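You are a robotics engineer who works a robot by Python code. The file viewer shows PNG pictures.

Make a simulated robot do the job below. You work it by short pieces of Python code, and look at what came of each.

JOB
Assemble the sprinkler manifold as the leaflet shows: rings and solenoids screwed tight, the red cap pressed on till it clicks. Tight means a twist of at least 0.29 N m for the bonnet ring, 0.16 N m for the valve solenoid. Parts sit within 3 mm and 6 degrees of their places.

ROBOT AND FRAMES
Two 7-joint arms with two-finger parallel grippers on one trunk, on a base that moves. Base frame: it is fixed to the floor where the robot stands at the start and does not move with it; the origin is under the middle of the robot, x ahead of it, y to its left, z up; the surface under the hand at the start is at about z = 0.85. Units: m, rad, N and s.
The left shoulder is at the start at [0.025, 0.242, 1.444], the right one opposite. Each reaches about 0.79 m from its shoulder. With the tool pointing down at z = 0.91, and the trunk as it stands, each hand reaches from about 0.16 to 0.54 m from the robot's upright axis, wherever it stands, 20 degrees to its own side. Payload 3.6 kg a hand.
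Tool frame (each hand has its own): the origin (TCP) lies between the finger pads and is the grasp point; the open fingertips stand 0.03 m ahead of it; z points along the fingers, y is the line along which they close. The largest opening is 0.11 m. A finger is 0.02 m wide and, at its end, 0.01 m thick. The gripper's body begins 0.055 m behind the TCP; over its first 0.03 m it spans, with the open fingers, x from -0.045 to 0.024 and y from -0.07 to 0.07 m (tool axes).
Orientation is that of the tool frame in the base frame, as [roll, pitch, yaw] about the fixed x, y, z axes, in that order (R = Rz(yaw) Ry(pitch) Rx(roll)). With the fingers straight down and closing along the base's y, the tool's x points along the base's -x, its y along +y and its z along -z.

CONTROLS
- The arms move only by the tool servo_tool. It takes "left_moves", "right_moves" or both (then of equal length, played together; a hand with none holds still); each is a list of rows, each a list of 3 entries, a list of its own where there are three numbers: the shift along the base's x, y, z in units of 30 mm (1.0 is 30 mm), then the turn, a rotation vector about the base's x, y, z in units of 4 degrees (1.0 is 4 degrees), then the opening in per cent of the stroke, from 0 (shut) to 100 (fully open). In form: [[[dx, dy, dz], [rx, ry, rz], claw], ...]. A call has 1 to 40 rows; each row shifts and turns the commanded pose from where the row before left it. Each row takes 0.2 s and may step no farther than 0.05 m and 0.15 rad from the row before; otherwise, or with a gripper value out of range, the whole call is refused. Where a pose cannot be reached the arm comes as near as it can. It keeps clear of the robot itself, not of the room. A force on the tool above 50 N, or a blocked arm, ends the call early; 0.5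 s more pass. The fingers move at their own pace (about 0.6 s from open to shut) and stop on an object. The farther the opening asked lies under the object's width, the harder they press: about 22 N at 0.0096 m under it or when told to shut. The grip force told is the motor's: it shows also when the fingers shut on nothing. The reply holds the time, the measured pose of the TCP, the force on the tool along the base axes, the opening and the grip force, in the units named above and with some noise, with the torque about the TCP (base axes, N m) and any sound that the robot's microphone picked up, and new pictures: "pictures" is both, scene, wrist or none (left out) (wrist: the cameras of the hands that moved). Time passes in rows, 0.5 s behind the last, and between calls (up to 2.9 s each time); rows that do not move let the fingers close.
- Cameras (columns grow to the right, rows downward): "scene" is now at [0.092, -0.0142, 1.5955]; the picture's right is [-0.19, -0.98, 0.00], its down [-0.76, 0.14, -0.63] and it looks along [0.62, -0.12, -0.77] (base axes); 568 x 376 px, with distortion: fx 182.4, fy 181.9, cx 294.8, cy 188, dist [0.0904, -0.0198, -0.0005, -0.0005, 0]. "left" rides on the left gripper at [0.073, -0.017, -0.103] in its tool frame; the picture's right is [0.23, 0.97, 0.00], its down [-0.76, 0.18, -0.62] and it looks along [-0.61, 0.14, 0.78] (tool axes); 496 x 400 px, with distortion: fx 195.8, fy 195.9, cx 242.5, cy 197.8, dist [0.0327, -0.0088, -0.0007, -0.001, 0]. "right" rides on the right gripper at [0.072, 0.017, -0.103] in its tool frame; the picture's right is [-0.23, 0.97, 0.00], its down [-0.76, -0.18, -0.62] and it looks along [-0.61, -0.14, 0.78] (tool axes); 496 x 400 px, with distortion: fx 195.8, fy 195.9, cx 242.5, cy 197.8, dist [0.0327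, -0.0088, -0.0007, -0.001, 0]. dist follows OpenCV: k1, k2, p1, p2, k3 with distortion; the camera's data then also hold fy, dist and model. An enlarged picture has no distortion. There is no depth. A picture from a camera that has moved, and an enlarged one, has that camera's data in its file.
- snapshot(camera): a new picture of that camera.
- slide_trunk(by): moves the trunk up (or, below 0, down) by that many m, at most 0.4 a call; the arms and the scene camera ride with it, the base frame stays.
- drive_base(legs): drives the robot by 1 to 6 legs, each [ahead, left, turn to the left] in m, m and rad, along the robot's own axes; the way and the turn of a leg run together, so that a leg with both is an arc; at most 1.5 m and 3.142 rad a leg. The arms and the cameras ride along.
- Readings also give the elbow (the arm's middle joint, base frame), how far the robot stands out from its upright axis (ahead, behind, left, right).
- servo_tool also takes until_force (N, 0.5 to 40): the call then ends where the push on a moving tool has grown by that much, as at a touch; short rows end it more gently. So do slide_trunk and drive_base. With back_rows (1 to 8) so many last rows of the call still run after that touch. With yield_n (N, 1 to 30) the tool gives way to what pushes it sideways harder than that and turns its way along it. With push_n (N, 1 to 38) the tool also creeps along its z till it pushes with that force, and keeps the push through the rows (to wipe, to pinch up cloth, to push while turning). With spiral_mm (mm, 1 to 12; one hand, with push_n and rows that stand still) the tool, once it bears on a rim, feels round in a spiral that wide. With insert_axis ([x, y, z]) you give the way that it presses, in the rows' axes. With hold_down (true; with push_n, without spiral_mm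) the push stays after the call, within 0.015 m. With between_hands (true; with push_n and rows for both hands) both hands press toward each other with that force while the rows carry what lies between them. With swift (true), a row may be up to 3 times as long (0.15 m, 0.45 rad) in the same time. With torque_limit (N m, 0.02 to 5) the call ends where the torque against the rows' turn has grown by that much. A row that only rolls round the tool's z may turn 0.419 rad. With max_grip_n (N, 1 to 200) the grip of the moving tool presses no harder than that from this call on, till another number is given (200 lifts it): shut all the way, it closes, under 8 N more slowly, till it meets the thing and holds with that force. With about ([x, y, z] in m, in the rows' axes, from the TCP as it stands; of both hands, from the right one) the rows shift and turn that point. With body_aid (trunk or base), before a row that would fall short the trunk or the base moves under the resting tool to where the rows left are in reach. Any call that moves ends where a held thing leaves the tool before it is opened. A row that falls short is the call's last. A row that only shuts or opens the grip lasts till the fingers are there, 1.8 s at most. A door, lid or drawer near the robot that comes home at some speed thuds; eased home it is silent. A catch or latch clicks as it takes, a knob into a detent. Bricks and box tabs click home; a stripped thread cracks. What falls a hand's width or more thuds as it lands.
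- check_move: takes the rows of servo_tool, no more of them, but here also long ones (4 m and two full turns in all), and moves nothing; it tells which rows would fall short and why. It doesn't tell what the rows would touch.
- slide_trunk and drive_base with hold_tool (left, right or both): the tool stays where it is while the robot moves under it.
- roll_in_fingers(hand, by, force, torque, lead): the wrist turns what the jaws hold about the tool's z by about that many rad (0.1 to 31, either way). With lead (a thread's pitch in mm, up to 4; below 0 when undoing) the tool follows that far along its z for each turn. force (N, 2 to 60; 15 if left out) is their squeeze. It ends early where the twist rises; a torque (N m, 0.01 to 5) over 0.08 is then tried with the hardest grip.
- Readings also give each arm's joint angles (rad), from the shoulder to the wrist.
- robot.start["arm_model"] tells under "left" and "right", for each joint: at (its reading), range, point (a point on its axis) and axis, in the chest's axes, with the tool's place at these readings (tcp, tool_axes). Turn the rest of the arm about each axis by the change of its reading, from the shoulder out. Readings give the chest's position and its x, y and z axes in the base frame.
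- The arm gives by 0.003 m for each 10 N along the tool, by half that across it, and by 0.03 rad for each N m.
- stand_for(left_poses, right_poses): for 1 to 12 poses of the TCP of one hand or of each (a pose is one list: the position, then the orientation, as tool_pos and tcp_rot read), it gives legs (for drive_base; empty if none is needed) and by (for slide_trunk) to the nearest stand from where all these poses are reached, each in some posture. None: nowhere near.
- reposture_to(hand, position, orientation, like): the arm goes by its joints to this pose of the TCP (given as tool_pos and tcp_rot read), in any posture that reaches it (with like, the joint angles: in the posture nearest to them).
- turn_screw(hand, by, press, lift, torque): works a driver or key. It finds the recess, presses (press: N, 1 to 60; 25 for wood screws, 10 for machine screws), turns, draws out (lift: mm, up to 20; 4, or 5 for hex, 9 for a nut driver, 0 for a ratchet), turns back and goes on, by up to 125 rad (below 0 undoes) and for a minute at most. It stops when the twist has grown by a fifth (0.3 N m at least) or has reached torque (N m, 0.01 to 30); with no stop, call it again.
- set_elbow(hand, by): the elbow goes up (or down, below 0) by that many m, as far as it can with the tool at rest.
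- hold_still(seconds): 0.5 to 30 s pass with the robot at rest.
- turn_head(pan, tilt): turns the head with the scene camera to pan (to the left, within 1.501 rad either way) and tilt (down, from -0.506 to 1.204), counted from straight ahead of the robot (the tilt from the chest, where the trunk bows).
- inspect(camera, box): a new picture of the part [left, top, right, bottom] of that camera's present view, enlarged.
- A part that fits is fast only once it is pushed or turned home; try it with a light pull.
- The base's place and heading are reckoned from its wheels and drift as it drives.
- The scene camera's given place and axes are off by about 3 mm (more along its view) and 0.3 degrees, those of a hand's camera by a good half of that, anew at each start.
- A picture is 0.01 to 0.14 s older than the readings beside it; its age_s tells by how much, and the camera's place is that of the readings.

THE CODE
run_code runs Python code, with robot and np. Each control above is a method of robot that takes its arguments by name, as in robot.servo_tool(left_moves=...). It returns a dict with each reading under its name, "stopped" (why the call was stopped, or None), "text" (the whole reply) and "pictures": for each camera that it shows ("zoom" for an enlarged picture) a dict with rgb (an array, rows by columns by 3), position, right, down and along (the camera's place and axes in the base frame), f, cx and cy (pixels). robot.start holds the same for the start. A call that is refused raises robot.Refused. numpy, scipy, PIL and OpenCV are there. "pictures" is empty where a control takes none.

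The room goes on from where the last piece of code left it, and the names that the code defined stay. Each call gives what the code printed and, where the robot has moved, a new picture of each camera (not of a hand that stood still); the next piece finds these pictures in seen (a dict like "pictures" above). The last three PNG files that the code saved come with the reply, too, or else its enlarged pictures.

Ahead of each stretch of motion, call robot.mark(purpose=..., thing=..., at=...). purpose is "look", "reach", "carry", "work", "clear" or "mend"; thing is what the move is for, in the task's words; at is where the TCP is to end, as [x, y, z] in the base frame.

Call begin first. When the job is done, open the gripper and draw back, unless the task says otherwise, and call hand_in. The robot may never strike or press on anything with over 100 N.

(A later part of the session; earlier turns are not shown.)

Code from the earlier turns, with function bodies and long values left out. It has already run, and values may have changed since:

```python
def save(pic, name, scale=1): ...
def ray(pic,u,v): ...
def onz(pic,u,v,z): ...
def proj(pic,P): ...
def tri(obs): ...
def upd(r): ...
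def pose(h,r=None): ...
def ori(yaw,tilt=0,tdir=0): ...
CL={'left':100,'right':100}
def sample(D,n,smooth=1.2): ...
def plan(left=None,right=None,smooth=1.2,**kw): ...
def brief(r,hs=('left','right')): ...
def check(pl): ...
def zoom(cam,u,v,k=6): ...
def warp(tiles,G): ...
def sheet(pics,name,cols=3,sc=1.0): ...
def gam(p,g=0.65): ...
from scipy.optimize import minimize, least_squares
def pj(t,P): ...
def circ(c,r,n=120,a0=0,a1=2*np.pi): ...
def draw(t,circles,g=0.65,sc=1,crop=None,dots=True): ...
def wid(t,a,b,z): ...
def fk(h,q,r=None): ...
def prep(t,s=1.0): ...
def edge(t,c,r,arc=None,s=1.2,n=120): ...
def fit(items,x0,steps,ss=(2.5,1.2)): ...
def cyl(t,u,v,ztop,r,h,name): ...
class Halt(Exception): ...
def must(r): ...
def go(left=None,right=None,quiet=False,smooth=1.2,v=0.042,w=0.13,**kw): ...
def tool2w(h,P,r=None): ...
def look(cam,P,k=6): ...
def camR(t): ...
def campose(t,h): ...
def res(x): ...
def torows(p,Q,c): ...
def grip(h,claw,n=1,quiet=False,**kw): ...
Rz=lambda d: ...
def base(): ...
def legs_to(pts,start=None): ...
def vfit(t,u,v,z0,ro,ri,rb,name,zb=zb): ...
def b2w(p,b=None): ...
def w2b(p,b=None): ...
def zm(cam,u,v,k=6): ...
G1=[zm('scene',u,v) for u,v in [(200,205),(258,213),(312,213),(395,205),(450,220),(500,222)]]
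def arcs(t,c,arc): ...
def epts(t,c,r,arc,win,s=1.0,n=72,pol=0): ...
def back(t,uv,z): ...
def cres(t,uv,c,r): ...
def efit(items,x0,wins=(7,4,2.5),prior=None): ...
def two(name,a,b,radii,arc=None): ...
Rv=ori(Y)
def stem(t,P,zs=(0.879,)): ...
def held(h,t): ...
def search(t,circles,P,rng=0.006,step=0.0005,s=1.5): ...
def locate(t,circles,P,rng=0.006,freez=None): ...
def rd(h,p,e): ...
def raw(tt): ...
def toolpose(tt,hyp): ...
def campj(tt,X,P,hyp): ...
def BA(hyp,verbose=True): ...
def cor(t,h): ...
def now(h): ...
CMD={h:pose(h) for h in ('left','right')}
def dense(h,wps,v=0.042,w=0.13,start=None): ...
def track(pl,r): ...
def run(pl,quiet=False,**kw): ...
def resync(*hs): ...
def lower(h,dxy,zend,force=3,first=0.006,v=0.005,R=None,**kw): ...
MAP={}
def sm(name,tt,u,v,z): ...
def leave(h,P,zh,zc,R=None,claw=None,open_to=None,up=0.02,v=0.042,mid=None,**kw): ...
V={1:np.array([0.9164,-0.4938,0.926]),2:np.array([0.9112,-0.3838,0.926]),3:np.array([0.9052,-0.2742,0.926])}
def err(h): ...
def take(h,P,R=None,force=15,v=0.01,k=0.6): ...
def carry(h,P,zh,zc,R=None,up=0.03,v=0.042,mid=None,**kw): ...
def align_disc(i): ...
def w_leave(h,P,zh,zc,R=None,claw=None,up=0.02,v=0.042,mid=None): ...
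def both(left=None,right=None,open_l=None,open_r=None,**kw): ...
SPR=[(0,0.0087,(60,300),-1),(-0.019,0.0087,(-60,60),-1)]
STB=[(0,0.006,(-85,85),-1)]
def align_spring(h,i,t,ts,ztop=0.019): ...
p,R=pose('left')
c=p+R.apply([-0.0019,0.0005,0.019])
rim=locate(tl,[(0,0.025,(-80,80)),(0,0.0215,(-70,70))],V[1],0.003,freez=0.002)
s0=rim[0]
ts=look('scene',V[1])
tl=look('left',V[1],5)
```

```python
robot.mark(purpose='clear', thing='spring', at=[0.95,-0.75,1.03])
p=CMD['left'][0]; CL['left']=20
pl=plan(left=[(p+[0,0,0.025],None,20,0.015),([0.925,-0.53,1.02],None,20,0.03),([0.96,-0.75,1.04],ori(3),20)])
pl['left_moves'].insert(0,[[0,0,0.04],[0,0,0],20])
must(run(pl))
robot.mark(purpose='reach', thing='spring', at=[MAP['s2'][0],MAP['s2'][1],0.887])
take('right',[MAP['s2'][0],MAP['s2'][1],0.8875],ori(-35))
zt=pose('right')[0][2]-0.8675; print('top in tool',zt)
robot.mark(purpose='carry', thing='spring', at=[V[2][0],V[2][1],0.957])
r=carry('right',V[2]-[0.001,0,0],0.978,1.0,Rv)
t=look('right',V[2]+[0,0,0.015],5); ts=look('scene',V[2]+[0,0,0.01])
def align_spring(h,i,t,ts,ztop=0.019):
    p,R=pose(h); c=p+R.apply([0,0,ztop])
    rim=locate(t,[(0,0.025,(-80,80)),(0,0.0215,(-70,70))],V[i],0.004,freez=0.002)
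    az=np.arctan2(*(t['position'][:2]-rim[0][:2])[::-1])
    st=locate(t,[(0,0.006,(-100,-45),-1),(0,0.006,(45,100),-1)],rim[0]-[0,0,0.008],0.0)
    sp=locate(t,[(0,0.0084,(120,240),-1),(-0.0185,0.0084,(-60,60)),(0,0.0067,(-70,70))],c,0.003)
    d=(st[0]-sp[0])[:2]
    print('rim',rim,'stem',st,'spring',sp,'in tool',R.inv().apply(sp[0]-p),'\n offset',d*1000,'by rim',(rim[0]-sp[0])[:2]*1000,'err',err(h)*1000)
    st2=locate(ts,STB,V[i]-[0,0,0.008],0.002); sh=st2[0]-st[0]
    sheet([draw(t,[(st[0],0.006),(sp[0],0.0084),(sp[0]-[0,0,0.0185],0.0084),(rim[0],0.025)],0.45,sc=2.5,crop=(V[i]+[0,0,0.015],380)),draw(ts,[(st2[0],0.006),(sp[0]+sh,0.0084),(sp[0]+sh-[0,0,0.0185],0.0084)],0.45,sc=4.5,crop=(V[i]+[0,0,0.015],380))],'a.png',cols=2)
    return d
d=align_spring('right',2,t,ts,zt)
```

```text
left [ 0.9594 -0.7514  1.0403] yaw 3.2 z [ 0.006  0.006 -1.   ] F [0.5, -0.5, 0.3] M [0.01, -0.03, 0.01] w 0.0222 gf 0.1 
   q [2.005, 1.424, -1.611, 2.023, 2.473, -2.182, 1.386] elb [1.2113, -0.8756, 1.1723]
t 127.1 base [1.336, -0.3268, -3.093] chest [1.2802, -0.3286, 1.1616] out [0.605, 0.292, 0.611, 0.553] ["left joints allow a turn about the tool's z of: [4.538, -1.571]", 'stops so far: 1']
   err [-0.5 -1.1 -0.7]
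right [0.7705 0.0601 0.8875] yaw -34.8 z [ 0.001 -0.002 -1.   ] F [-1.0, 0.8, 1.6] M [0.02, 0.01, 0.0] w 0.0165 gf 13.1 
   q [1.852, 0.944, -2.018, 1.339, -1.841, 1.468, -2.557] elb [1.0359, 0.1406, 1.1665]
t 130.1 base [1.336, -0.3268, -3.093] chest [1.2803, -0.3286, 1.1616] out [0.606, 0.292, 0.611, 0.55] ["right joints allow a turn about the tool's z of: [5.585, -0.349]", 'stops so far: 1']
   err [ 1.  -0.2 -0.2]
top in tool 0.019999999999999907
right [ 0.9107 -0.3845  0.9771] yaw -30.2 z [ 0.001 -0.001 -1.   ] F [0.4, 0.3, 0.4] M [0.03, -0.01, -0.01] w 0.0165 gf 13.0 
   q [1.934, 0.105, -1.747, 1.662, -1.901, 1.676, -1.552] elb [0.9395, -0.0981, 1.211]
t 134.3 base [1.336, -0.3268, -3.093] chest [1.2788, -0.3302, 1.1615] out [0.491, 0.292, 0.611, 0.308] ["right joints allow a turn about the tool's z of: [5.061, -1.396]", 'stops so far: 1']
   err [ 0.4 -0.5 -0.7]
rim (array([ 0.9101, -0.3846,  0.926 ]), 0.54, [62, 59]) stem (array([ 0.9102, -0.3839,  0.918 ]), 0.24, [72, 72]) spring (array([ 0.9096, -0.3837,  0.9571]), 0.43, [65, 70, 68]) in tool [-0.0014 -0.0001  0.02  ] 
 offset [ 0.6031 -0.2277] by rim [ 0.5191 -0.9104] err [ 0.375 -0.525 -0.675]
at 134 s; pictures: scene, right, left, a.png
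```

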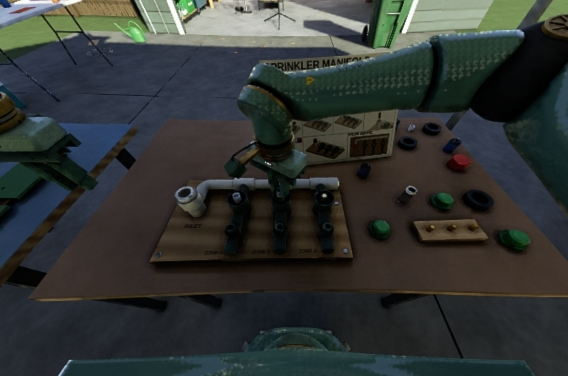

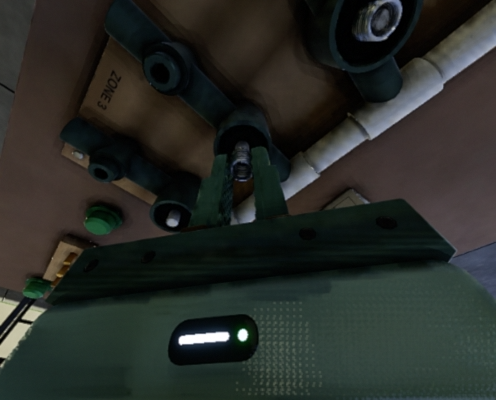

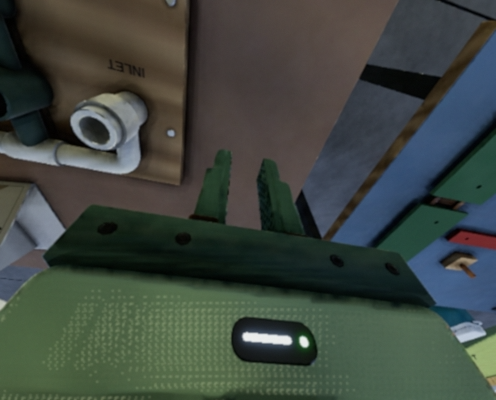

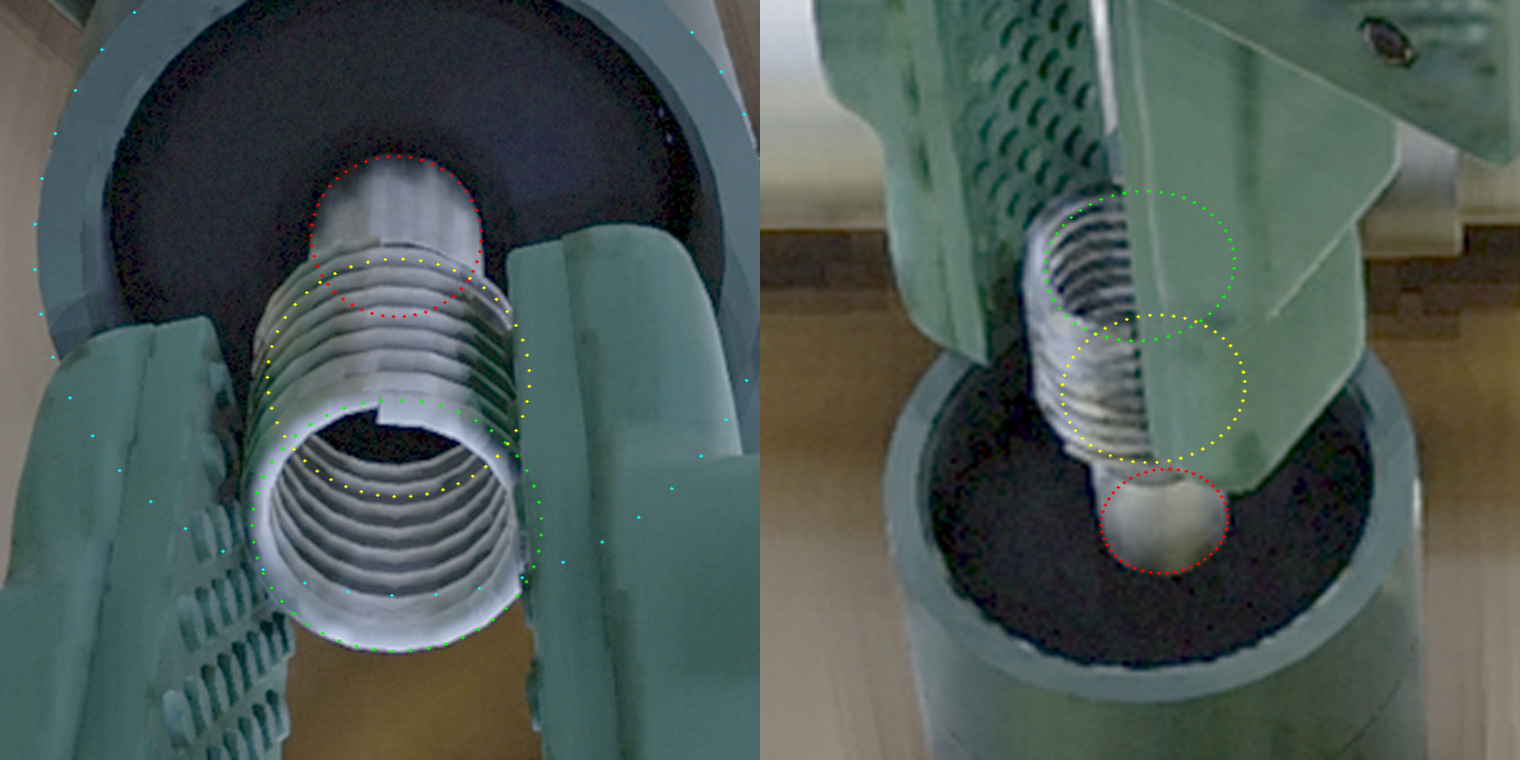

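```python
r=lower('right',[-0.0007,0.0],0.9555,first=0.003,force=6,v=0.003)
ts=look('scene',V[2]); t=look('right',V[2],5)
sheet([gam(x,0.45) for x in (t,ts)],'a.png',cols=2,sc=1.5)
```

```text
NO touch [ 0.9108 -0.3848  0.956 ] moved [  0.1  -0.3 -21.1] err [ 0.9 -0.6  0.4] F [0.5, 0.1, 1.2] M [0.01, 0.02, 0.01] w 0.0165
at 136 s; pictures: scene, right, a.png
```

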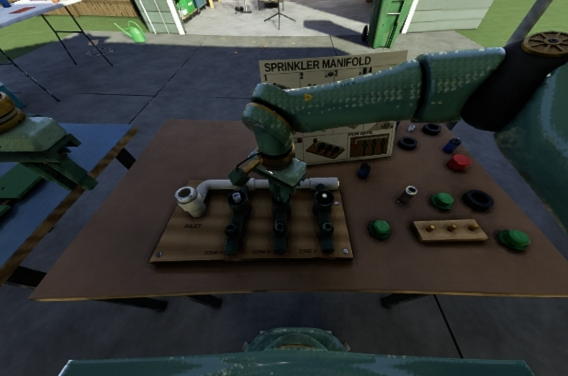

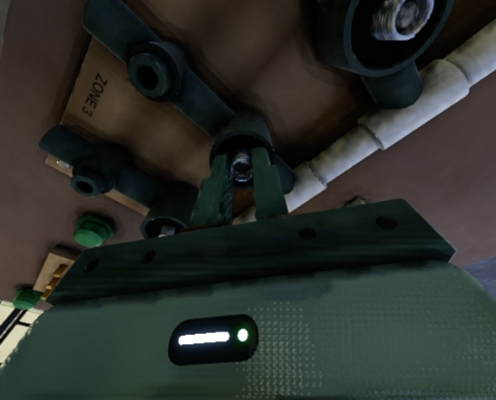

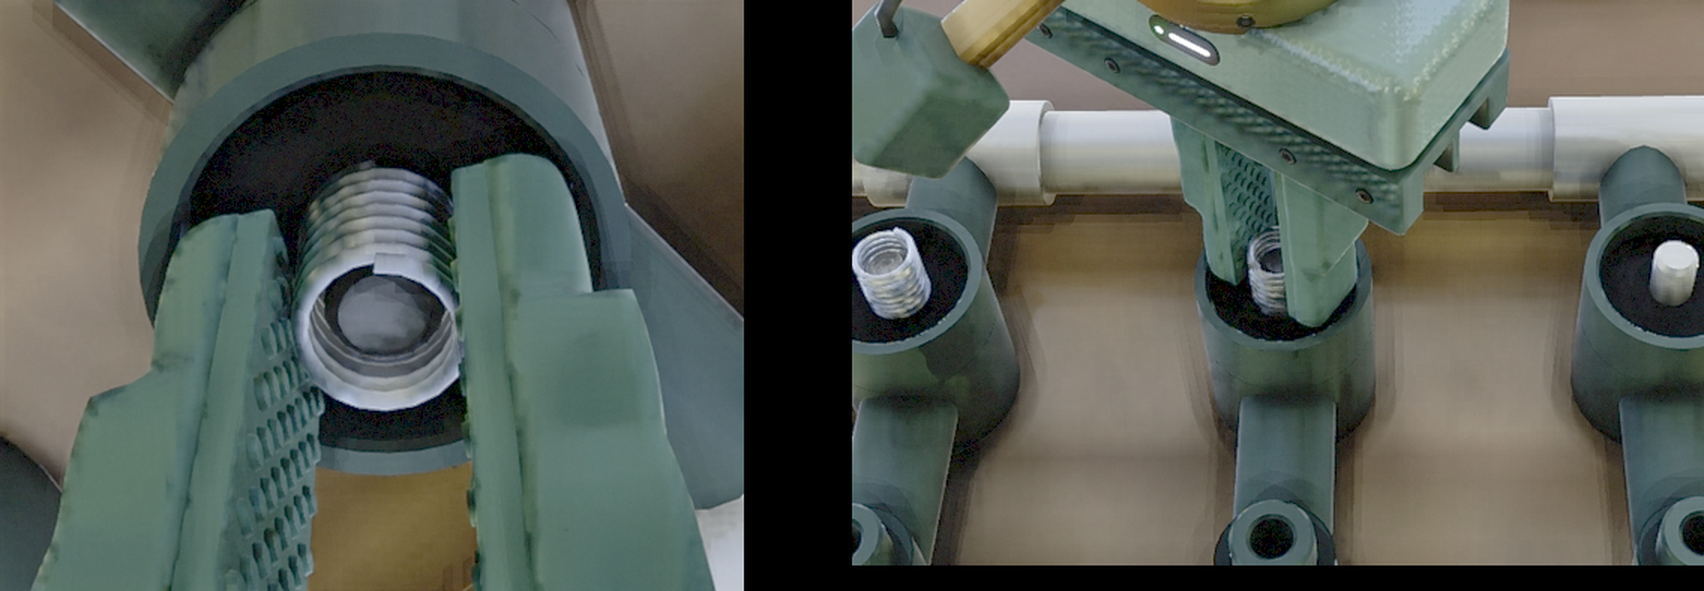

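```python
tq=look('scene',[0.55,0.10,0.87]); tq2=look('scene',[0.68,0.17,0.87])
sheet([gam(tq,0.55),gam(tq2,0.55)],'b.png',cols=2,sc=1.5)
robot.mark(purpose='clear', thing='spring', at=[0.88,-0.31,1.0])
p=CMD['right'][0]; CL['right']=20
pl=plan(right=[(p+[0,0,0.025],None,20,0.015),([0.90,-0.36,1.0],None,30,0.03),([0.85,-0.25,1.005],None,45)])
pl['right_moves'].insert(0,[[0,0,0.03],[0,0,0],20])
must(run(pl))
REF0=[look('scene',V[i]) for i in (1,2,3)]
robot.mark(purpose='reach', thing='spring', at=[0.503,0.094,0.887])
r=must(robot.drive_base(legs=legs_to([(1.305,-0.08,230)]),hold_tool='right')); brief(r); resync()
save(r['pictures']['scene'],'a.png',2.5)
```

```text
right [ 0.8495 -0.2501  1.0051] yaw -30.0 z [-0.002 -0.001 -1.   ] F [0.7, 1.0, -0.4] M [0.0, 0.01, -0.01] w 0.0496 gf 0.0 
   q [2.03, 0.466, -1.822, 1.737, -1.852, 1.696, -1.866] elb [0.9634, 0.017, 1.2337]
t 138.6 base [1.336, -0.3268, -3.093] chest [1.2788, -0.3301, 1.1615] out [0.547, 0.292, 0.611, 0.423] ["right joints allow a turn about the tool's z of: [5.411, -1.047]", 'stops so far: 1']
   err [-0.4 -0.1 -0.6]
left [ 1.3748 -0.6442  1.0402] yaw 51.9 z [ 0.002  0.006 -1.   ] F [0.4, 0.1, -0.5] M [0.02, 0.0, 0.03] w 0.0222 gf 0.0 
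   q [2.005, 1.421, -1.613, 2.023, 2.473, -2.183, 1.389] elb [1.6374, -0.5377, 1.1783]
right [ 0.8525 -0.2584  1.0049] yaw -28.8 z [ 0.001 -0.005 -1.   ] F [-0.9, 0.0, 0.1] M [0.01, 0.03, 0.02] w 0.0496 gf 0.1 
   q [2.082, 0.979, -1.85, 2.105, -1.962, 1.782, -1.208] elb [0.7627, 0.0168, 1.2144]
t 145.8 base [1.3105, -0.0799, -2.244] chest [1.2708, -0.1236, 1.1605] out [0.488, 0.278, 0.611, 0.553] ['stops so far: 1']
at 146 s; pictures: scene, right, left, b.png, a.png
```

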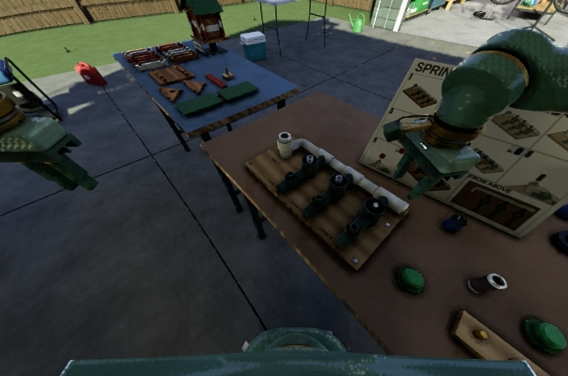

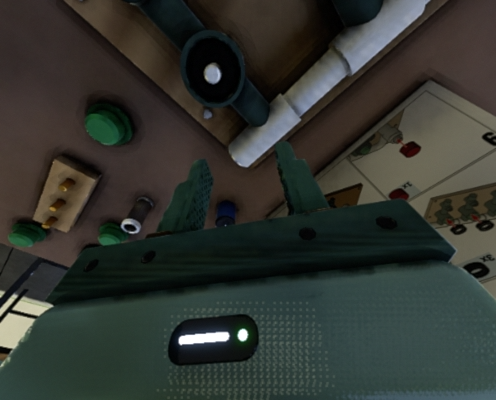

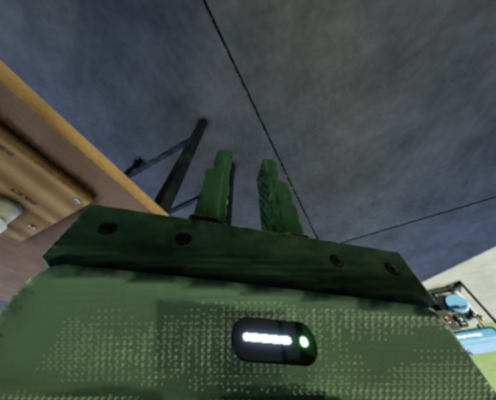

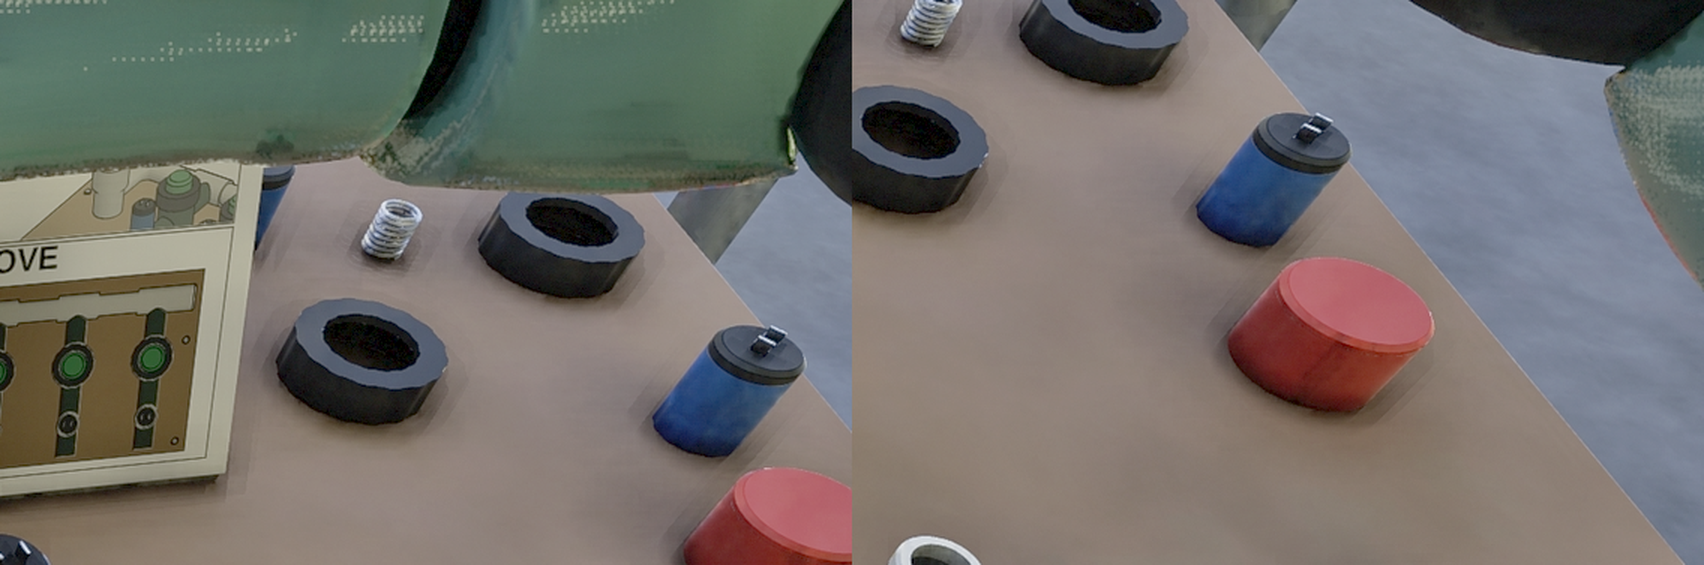

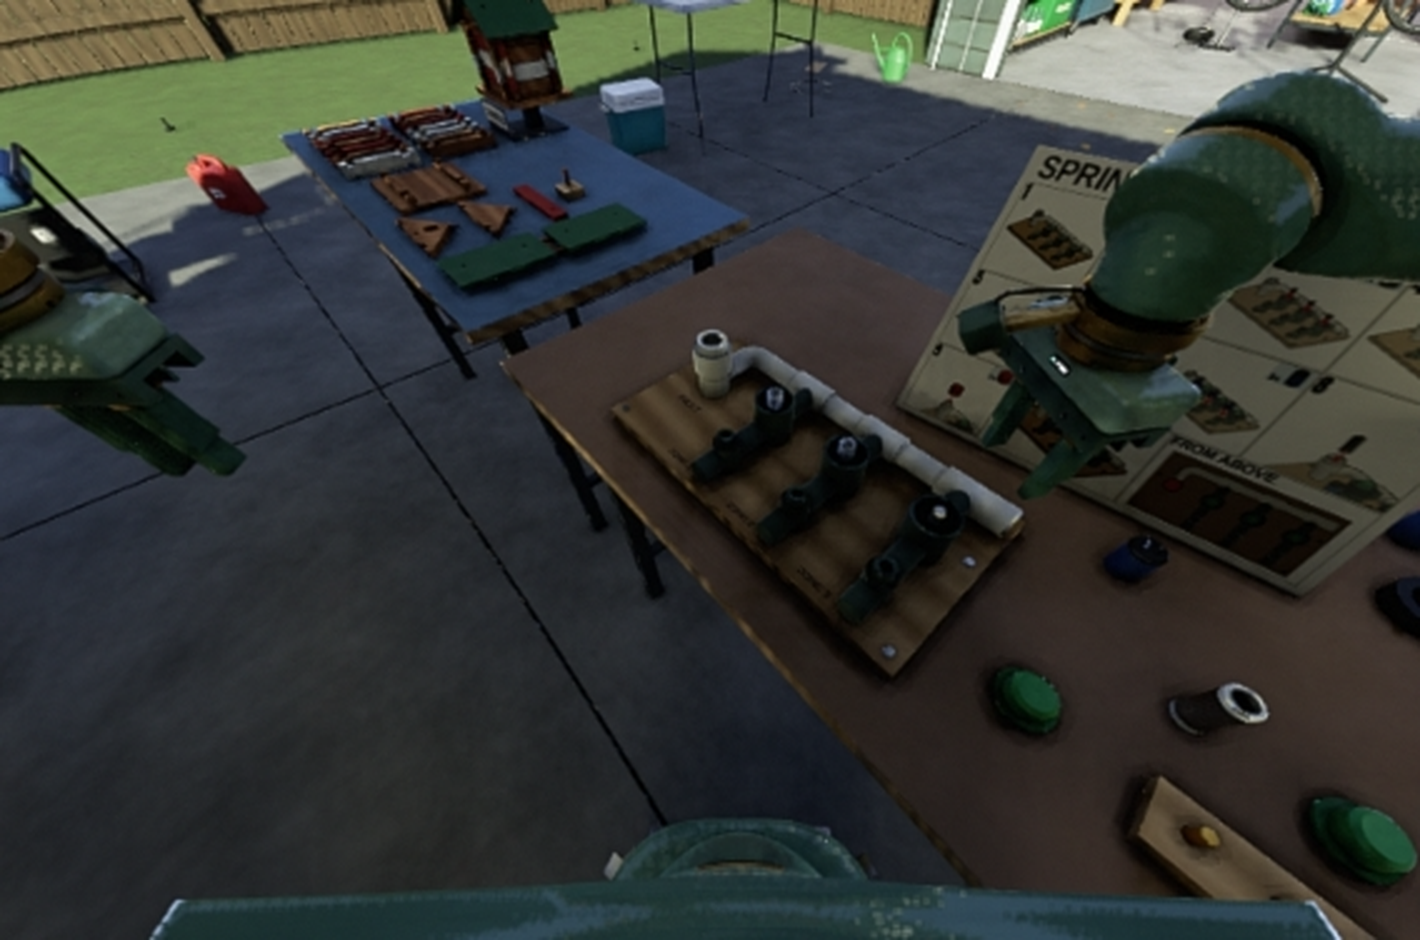

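```python
RINGT=[(0,0.0294,None),(0,0.0187,None)]
MAP['s1']=onz(tq,400/1.5,211/1.5,0.8675)
MAP['r1']=locate(tq,[(0,0.0187,None)],onz(tq,572/1.5,222/1.5,0.868),0.003)[0]
MAP['r2']=locate(tq,RINGT,onz(tq,371/1.5,341/1.5,0.868),0.003)[0]
MAP['so2']=onz(tq,757/1.5,348/1.5,0.890); MAP['red']=onz(tq2,(1357-852)/1.5,302/1.5,0.879)
PORT=[(0,0.0102,None),(0,0.0055,None)]
for k,(tt,u,v) in dict(o1=(G1[1],118,273),o2=(G1[1],407,270),o3=(G1[2],378,270)).items():
    c=onz(tt,u,v,0.917); x,m,n=efit(lambda x:[(tt,[x[0],x[1],0.917],x[2],None),(tt,[x[0],x[1],0.917],x[3],None)],[c[0],c[1],0.0102,0.0058],wins=(4,2.5,2)); MAP[k]=np.array([x[0],x[1],0.917]); print(k,x,m)
MAP['h']=locate(G1[0],[(0,0.0135,None)],[0.9225,-0.6084,0.949],0.002)[0]
for i in (1,2,3): MAP['v%d'%i]=locate(G1[1] if i<3 else G1[2],[(0,0.025,None)],V[i],0.002)[0]
MAP['so3']=np.array([0.753,-0.132,0.889]); MAP['f']=np.array([0.853,-0.039,0.908]); MAP['p1']=np.array([0.9507,-0.0136,0.883]); MAP['p2']=np.array([0.9456,0.0366,0.883])
for k,v in MAP.items(): print(k,v)
TF=[np.zeros(3)]
def Wp(k):
    P=MAP[k] if isinstance(k,str) else np.array(k,float); a,tx,ty=TF[0]; c,s=np.cos(a),np.sin(a); d=P[:2]-MAP['v2'][:2]
    return np.array([c*d[0]-s*d[1]+MAP['v2'][0]+tx,s*d[0]+c*d[1]+MAP['v2'][1]+ty,P[2]])
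def reloc(feats,rng=0.014):
    got=[];ims=[]
    for k,circles in feats:
        P=Wp(k); tt=look('scene',P); c=search(tt,circles,P,rng,0.001,2.0); c,m,n=locate(tt,circles,c,0.001); got.append((k,c)); print(k,c,m,n,np.round((c-P)*1000,1))
        ims.append(draw(tt,[(c+[0,0,q[0]],q[1]) for q in circles],0.45,sc=1.5,crop=(c,150)))
    def f(x):
        TF[0]=x; return np.concatenate([(Wp(k)-c)[:2] for k,c in got])
    s=least_squares(f,TF[0].copy(),x_scale=1e-3); TF[0]=s.x; print('TF',np.degrees(s.x[0]),s.x[1:]*1000,'res',np.round(s.fun*1000,1))
    sheet(ims,'c.png',cols=len(ims))
    for i in (1,2,3): V[i]=Wp('v%d'%i)
VR=[(0,0.025,None),(0,0.0215,None)]; HR=[(0,0.0135,None),(0,0.020,'far')]
reloc([('v3',VR),('v1',VR),('h',HR)])
```

```text
o1 [ 0.9919 -0.4919  0.0105  0.0062] 0.25427116885977974
o2 [ 0.9861 -0.3805  0.0105  0.0062] 0.3124516222924596
o3 [ 0.9804 -0.2694  0.0105  0.0063] 0.2884025649053588
d2 [ 0.7859 -0.0326  0.8755]
s2 [0.7693 0.0596 0.8675]
g3 [ 0.9504 -0.1286  0.875 ]
g2 [0.8517 0.0639 0.875 ]
r3 [0.8439 0.1579 0.868 ]
g1 [0.9568 0.1725 0.875 ]
p3 [0.9413 0.0864 0.883 ]
d1 [0.7096 0.033  0.876 ]
s1 [0.5026 0.0966 0.8675]
r1 [0.5082 0.1688 0.868 ]
r2 [0.5972 0.0529 0.868 ]
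so2 [0.6243 0.1818 0.89  ]
red [0.7047 0.1712 0.879 ]
o1 [ 0.9919 -0.4919  0.917 ]
o2 [ 0.9861 -0.3805  0.917 ]
o3 [ 0.9804 -0.2694  0.917 ]
h [ 0.9225 -0.6086  0.949 ]
v1 [ 0.9166 -0.4937  0.926 ]
v2 [ 0.911  -0.3839  0.926 ]
v3 [ 0.9053 -0.2742  0.926 ]
so3 [ 0.753 -0.132  0.889]
f [ 0.853 -0.039  0.908]
p1 [ 0.9507 -0.0136  0.883 ]
p2 [0.9456 0.0366 0.883 ]
v3 [ 0.9058 -0.2742  0.926 ] 0.28 [72, 60] [0.4 0.  0. ]
v1 [ 0.9182 -0.4937  0.926 ] 0.27 [70, 70] [1.6 0.  0. ]
h [ 0.9246 -0.6089  0.949 ] 0.24 [72, 72] [ 2.1 -0.3  0. ]
TF 0.286295406515453 [ 1.0014 -0.1116] res [ 0.  -0.2 -0.1 -0.1  0.   0.3]
at 146 s; pictures: c.png
```

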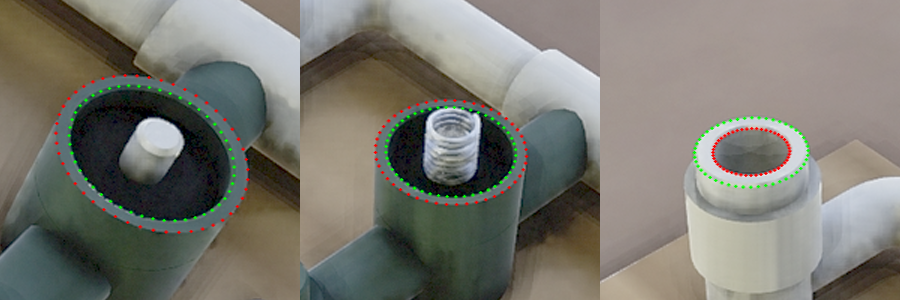

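```python
P=Wp('s1'); RB=ori(-45)
r=go(right=[([0.73,0.08,1.0],ori(-40),45),([0.55,0.105,0.965],RB,45),([P[0],P[1],0.935],RB,45,0.03),([P[0],P[1],0.912],RB,45,0.01)])
t=look('right',P-[0,0,0.01],5)
a=locate(t,SPR,P,0.006,freez=0.002); print(a)
K=[look('right',Wp('r1'),4),look('right',[0.502,0.025,0.875],4),look('right',Wp('r2'),4)]
sheet([draw(t,[(a[0],0.0087),(a[0]-[0,0,0.019],0.0087)],0.5)]+[gam(k,0.5) for k in K],'a.png',cols=4)
```

```text
right [0.4996 0.0969 0.9125] yaw -45.0 z [ 0.002 -0.001 -1.   ] F [-0.3, 0.1, 0.3] M [0.01, -0.01, -0.01] w 0.0496 gf 0.1 
   q [1.773, 1.384, -1.902, 0.752, -1.836, 1.642, -2.613] elb [0.78, 0.1344, 1.1523]
t 150.0 base [1.3106, -0.08, -2.244] chest [1.2712, -0.1237, 1.1644] out [0.454, 0.278, 0.611, 0.792] ["right joints allow a turn about the tool's z of: [5.585, -0.349]", 'stops so far: 1']
   err [-1.2  1.8  0.4]
(array([0.5031, 0.0914, 0.8669]), 0.24, [72, 72])
at 150 s; pictures: scene, right, a.png
```

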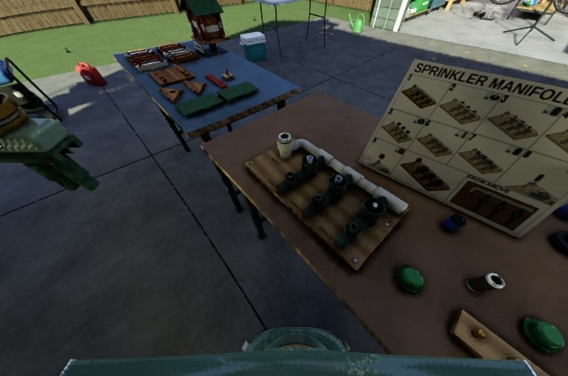

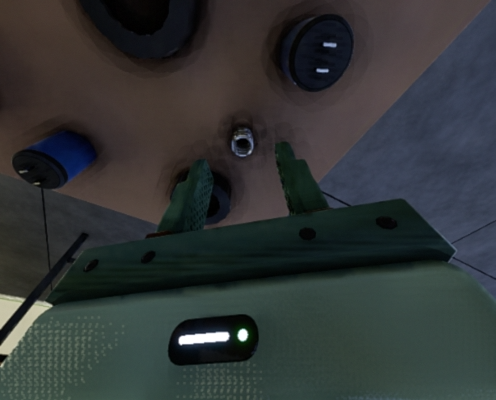

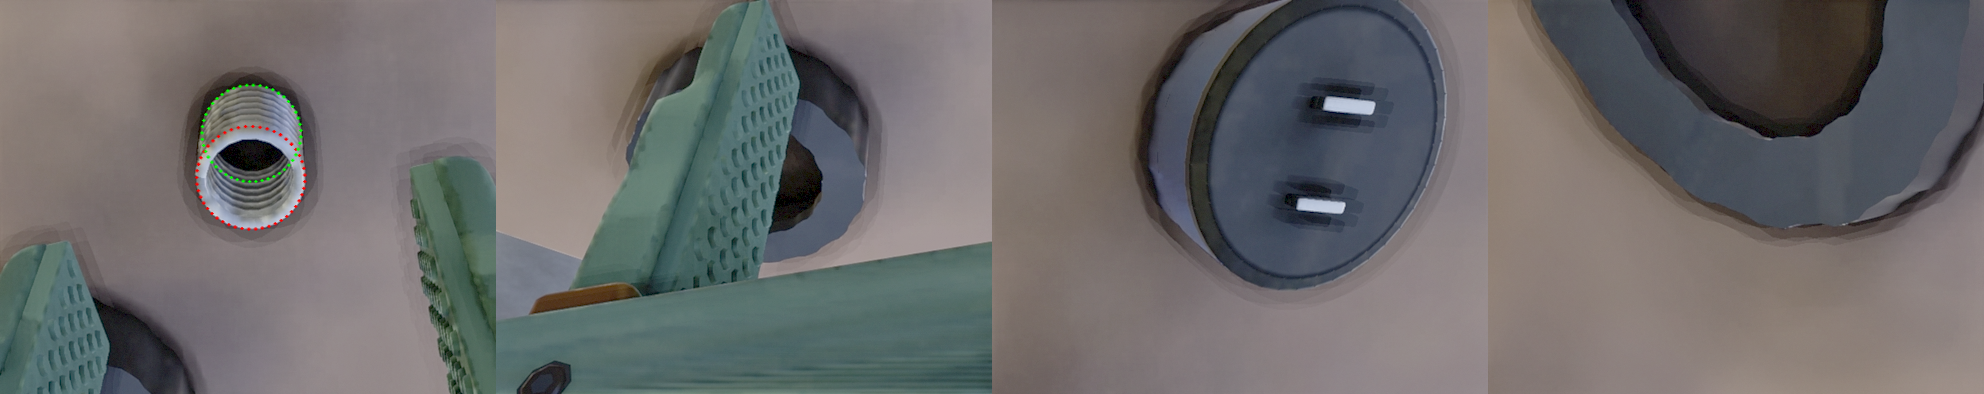

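```python
so1=locate(K[1],[(0,0.016,'far'),(0,0.0148,None)],onz(K[1],335,143,0.889),0.003,freez=0.002)[0]; print('so1',so1)
def unW(P):
    a_,tx,ty=TF[0]; c,s=np.cos(-a_),np.sin(-a_); d=np.array(P[:2])-MAP['v2'][:2]-[tx,ty]
    return np.array([c*d[0]-s*d[1]+MAP['v2'][0],s*d[0]+c*d[1]+MAP['v2'][1],P[2]])
MAP['so1']=unW(so1); dm=unW(a[0])-MAP['s1']; dm[2]=0; MAP['r1']+=dm; MAP['r2']+=0.7*dm; MAP['so2']+=0.7*dm; print(dm)
take('right',[a[0][0],a[0][1],0.8875],RB)
zt=pose('right')[0][2]-0.8672
robot.mark(purpose='carry', thing='spring', at=[V[3][0],V[3][1],0.957])
p=CMD['right'][0]; P=V[3]-[0.0005,0,0]; R3v=ori(-20)
r=go(right=[(p+[0,0,0.03],RB,0,0.02),([0.55,0.10,0.96],RB,0,0.035),([0.72,0.07,0.995],ori(-35)),([P[0]-0.01,P[1]+0.02,1.0],R3v),([P[0],P[1],0.996],R3v,0,0.018),([P[0],P[1],0.978],R3v,0,0.008)])
t=look('right',V[3]+[0,0,0.015],5); ts=look('scene',V[3]+[0,0,0.01])
d=align_spring('right',3,t,ts,zt)
```

```text
so1 [0.4986 0.0204 0.887 ]
[ 0.0019 -0.003   0.    ]
right [0.5036 0.0919 0.8867] yaw -44.9 z [ 0.003  0.    -1.   ] F [0.6, -0.2, 0.2] M [0.0, -0.01, 0.01] w 0.0153 gf 13.6 
   q [1.682, 1.368, -1.895, 0.757, -1.752, 1.555, -2.567] elb [0.7816, 0.1306, 1.148]
t 152.6 base [1.3106, -0.0799, -2.244] chest [1.271, -0.1239, 1.1644] out [0.455, 0.278, 0.611, 0.788] ["right joints allow a turn about the tool's z of: [5.585, -0.349]", 'stops so far: 1']
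   err [-0.1  1.2 -0.4]
right [ 0.9053 -0.2759  0.978 ] yaw -20.2 z [ 0.     0.001 -1.   ] F [0.4, 0.6, -0.5] M [-0.02, -0.02, -0.01] w 0.0153 gf 13.6 
   q [1.965, 0.853, -1.799, 2.171, -2.014, 1.73, -1.129] elb [0.764, -0.0228, 1.2023]
t 157.3 base [1.3106, -0.08, -2.244] chest [1.271, -0.1242, 1.1639] out [0.47, 0.278, 0.611, 0.526] ["right joints allow a turn about the tool's z of: [4.712, -1.92]", 'stops so far: 1']
   err [ 0.  -1.1  0. ]
rim (array([ 0.9061, -0.2762,  0.9266]), 0.43, [53, 58]) stem (array([ 0.906 , -0.2763,  0.9186]), 0.25, [72, 68]) spring (array([ 0.9043, -0.2753,  0.9585]), 0.52, [67, 65, 57]) in tool [-0.0011 -0.0002  0.0195] 
 offset [ 1.6452 -0.9821] by rim [ 1.7767 -0.8354] err [ 0.0102 -1.1463  0.    ]
at 157 s; pictures: scene, right, a.png
```

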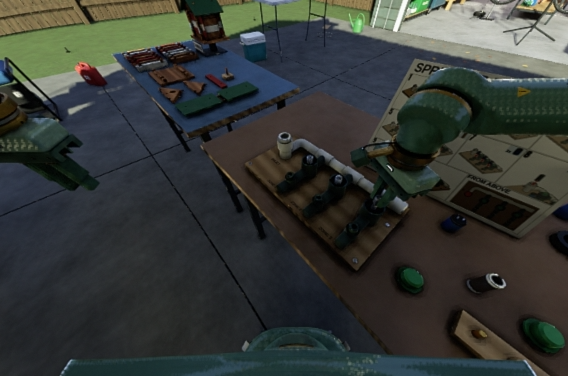

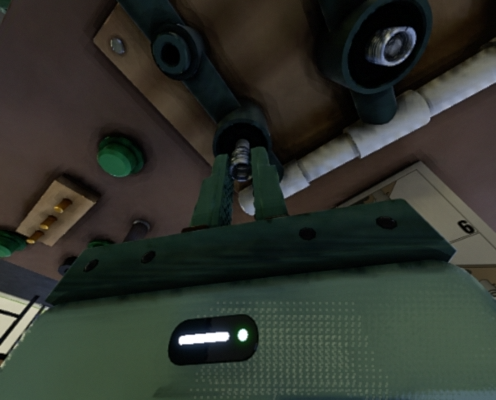

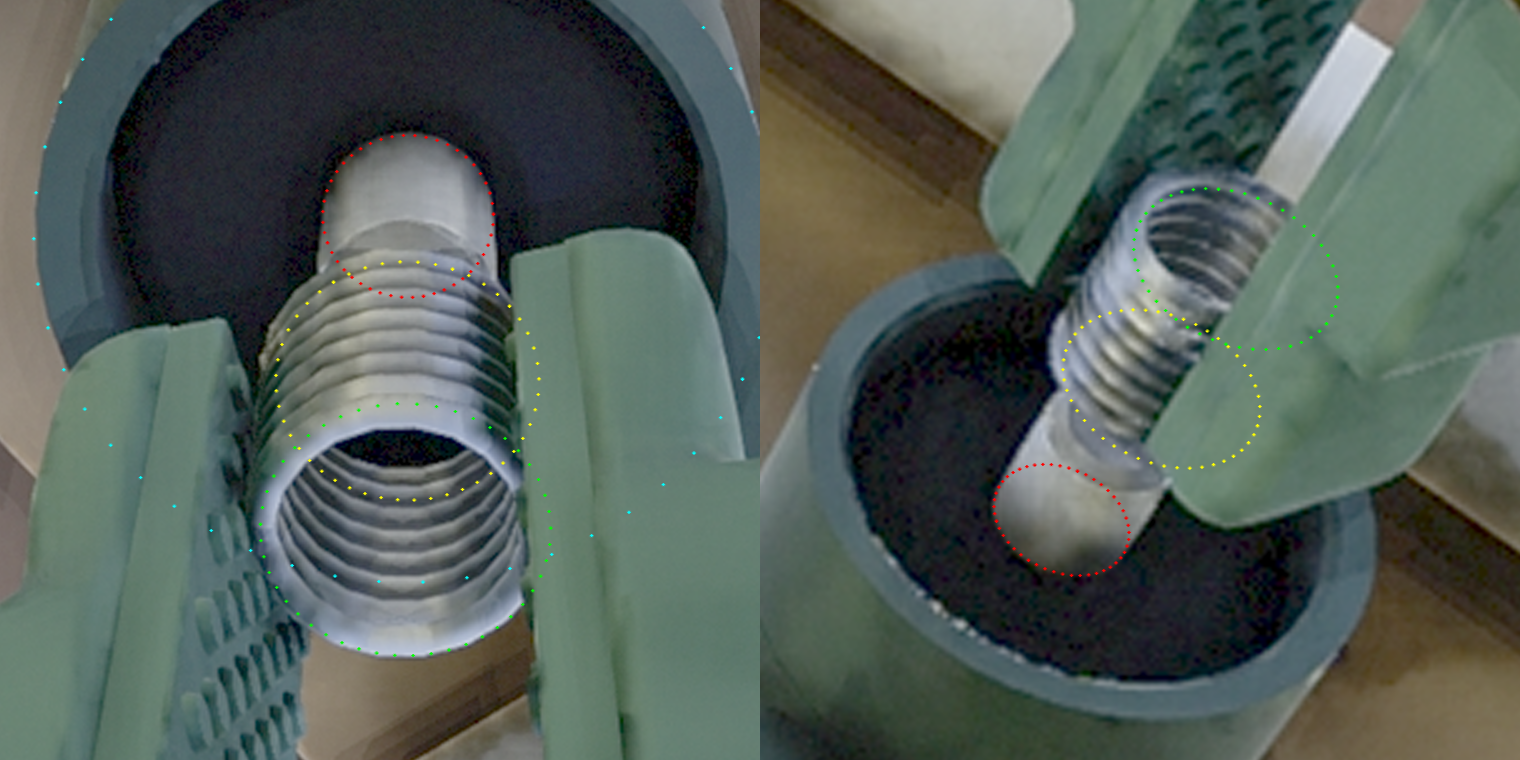

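```python
r=lower('right',[0.0008,-0.001],0.9555,first=0.003,force=6,v=0.003)
ts=look('scene',V[3]); t=look('right',V[3],5)
sheet([gam(x,0.45) for x in (t,ts)],'a.png',cols=2,sc=1.5)
```

```text
touch [ 0.9072 -0.276   0.9694] moved [ 1.9 -0.1 -8.6] err [ 1.1 -0.2 -0. ] F [0.5, -0.3, 0.8] M [-0.03, 0.04, 0.0] w 0.0153
at 159 s; pictures: scene, right, a.png
```

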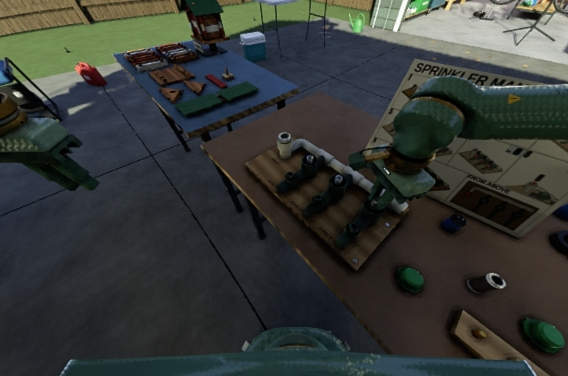

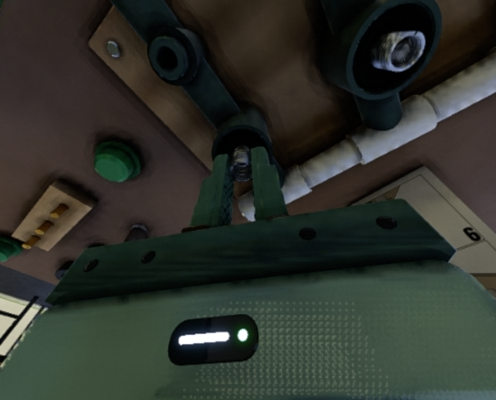

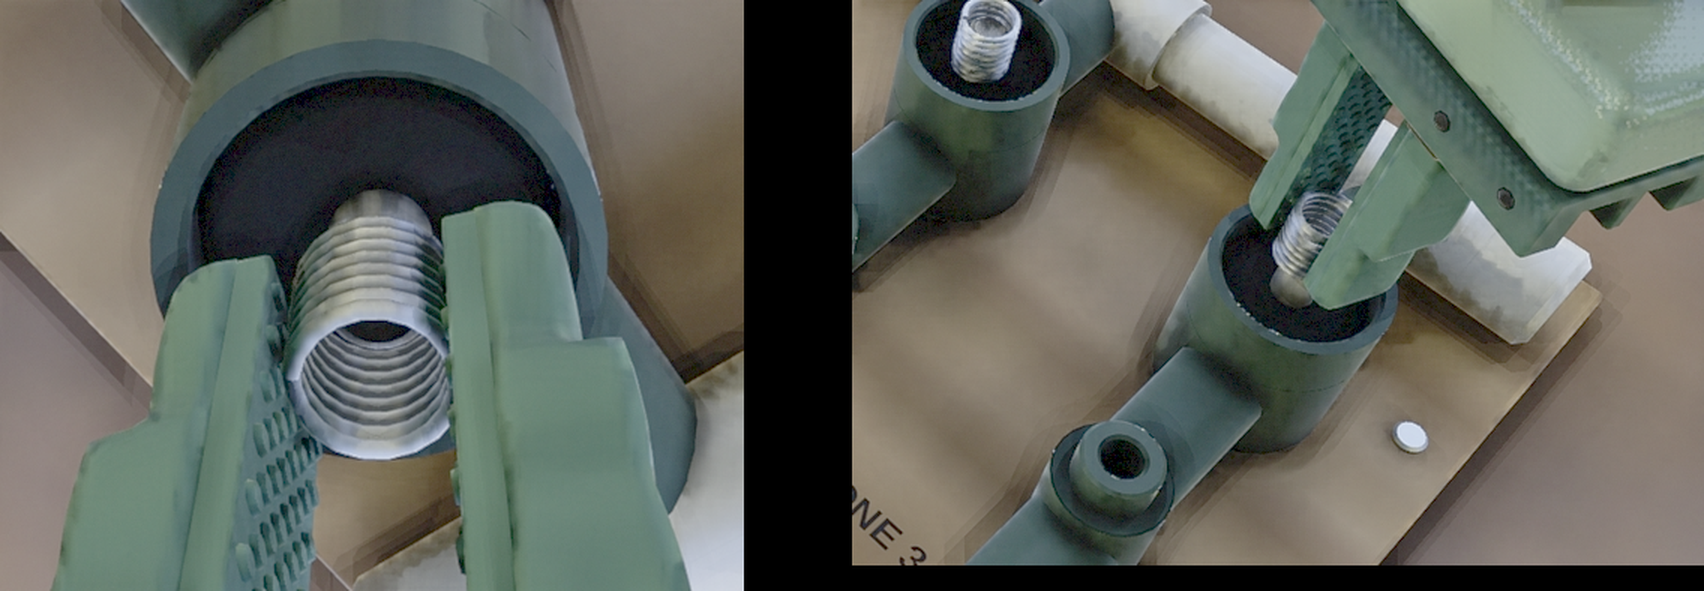

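```python
r=lower('right',[-0.0012,-0.0005],0.9555,first=0.0003,force=7,v=0.003)
ts=look('scene',V[3]); t=look('right',V[3],5)
sheet([gam(x,0.45) for x in (t,ts)],'a.png',cols=2,sc=1.5)
```

```text
NO touch [ 0.9051 -0.275   0.9563] moved [ -2.1   1.  -13.1] err [0.2 0.9 0.6] F [-1.3, 0.0, -0.4] M [-0.02, 0.0, -0.01] w 0.0153
at 161 s; pictures: scene, right, a.png
```

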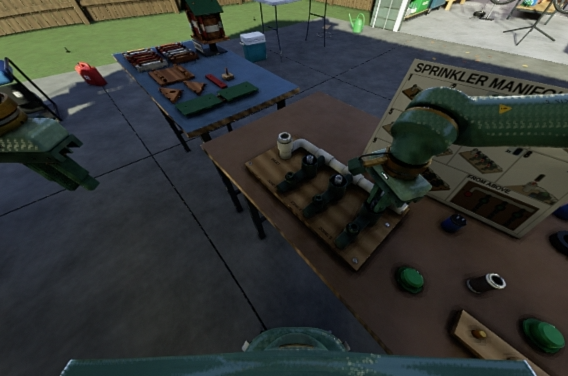

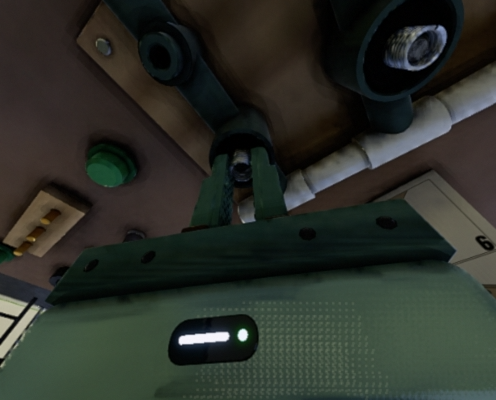

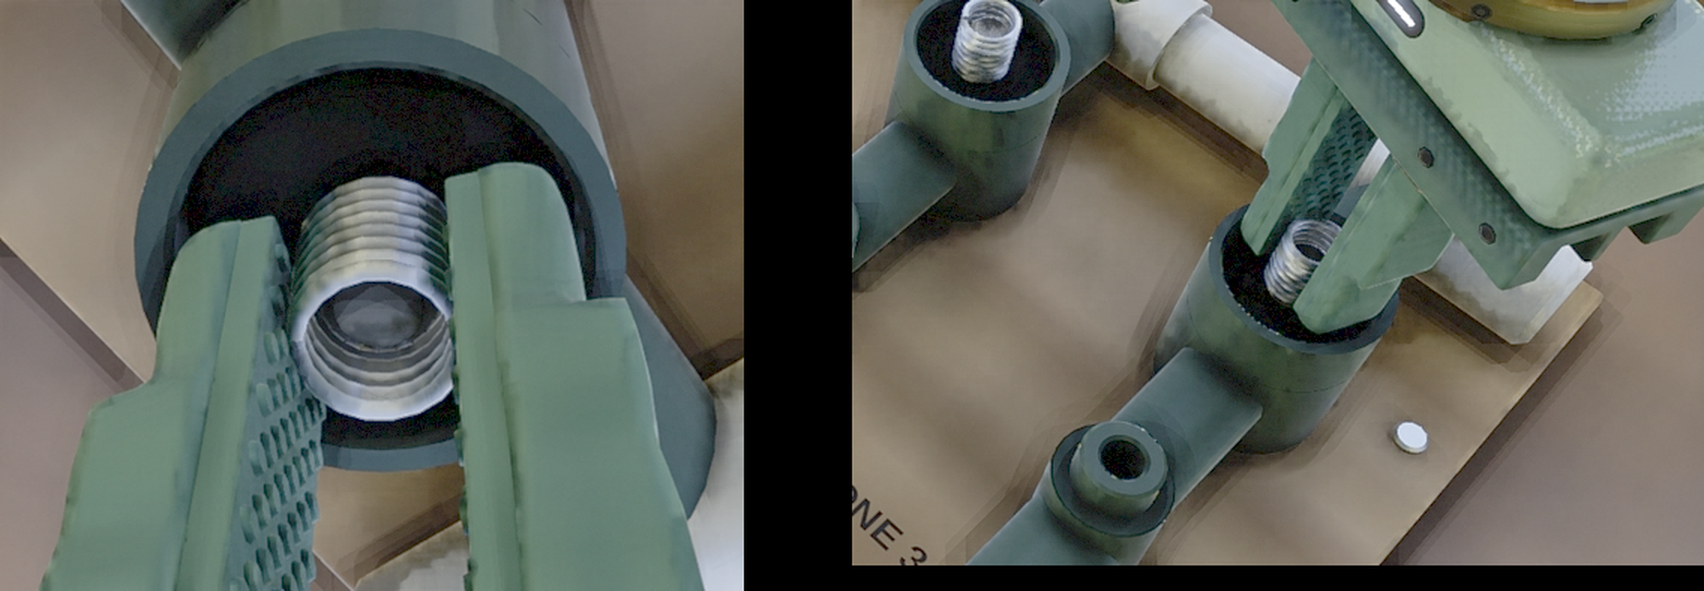

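```python
robot.mark(purpose='clear', thing='spring', at=[0.90,-0.22,1.0])
p=CMD['right'][0]; CL['right']=19
pl=plan(right=[(p+[0,0,0.025],None,19,0.015),([0.90,-0.25,1.005],ori(-25),55,0.025)])
pl['right_moves'].insert(0,[[0,0,0.03],[0,0,0],19])
must(run(pl))
robot.mark(purpose='reach', thing='bonnet', at=[0.95,-0.129,0.89])
r=must(robot.drive_base(legs=legs_to([(1.345,-0.33,183)]),hold_tool='right')); brief(r); resync()
reloc([('v1',VR),('v2',VR),('h',HR)])
K=[look('right',Wp('g3')-[0,0,0.01],5),look('scene',Wp('g3')),look('scene',Wp('g2'))]
sheet([gam(k,0.55) for k in K],'a.png',cols=3,sc=1.1)
```

```text
right [ 0.9013 -0.2486  1.0081] yaw -25.2 z [-0.005 -0.001 -1.   ] F [0.1, 0.3, -0.3] M [-0.04, 0.03, 0.01] w 0.0605 gf 0.1 
   q [2.037, 0.939, -1.768, 2.246, -1.983, 1.812, -1.094] elb [0.7619, 0.0066, 1.2185]
t 162.6 base [1.3106, -0.08, -2.244] chest [1.2725, -0.1241, 1.1622] out [0.455, 0.278, 0.611, 0.543] ["right joints allow a turn about the tool's z of: [4.712, -1.92]", 'stops so far: 1']
   err [1.  1.  1.6]
left [ 0.9704 -0.76    1.0407] yaw 4.0 z [ 0.005  0.002 -1.   ] F [-1.0, 0.0, -0.2] M [0.0, 0.0, 0.0] w 0.0222 gf 0.0 
   q [1.977, 1.421, -1.59, 2.021, 2.466, -2.182, 1.388] elb [1.2265, -0.8855, 1.176]
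right [ 0.9063 -0.258   1.0073] yaw -24.5 z [-0.    -0.003 -1.   ] F [-0.9, -0.9, 0.3] M [-0.04, -0.02, 0.02] w 0.0605 gf 0.1 
   q [2.019, 0.529, -1.77, 1.95, -1.894, 1.717, -1.798] elb [0.9703, 0.0239, 1.2295]
t 169.8 base [1.3503, -0.3276, -3.08] chest [1.287, -0.3336, 1.1635] out [0.497, 0.294, 0.611, 0.438] ['stops so far: 1']
v1 [ 0.9192 -0.4972  0.926 ] 0.28 [72, 68] [ 1.1 -3.4  0. ]
v2 [ 0.9133 -0.3874  0.926 ] 0.26 [72, 71] [ 1.4 -3.3  0. ]
h [ 0.9254 -0.612   0.949 ] 0.19 [67, 72] [ 0.8 -3.4  0. ]
TF 0.13755503666877308 [ 2.3478 -3.448 ] res [ 0.  0. -0.  0. -0. -0.]
at 170 s; pictures: scene, right, left, c.png, a.png
```

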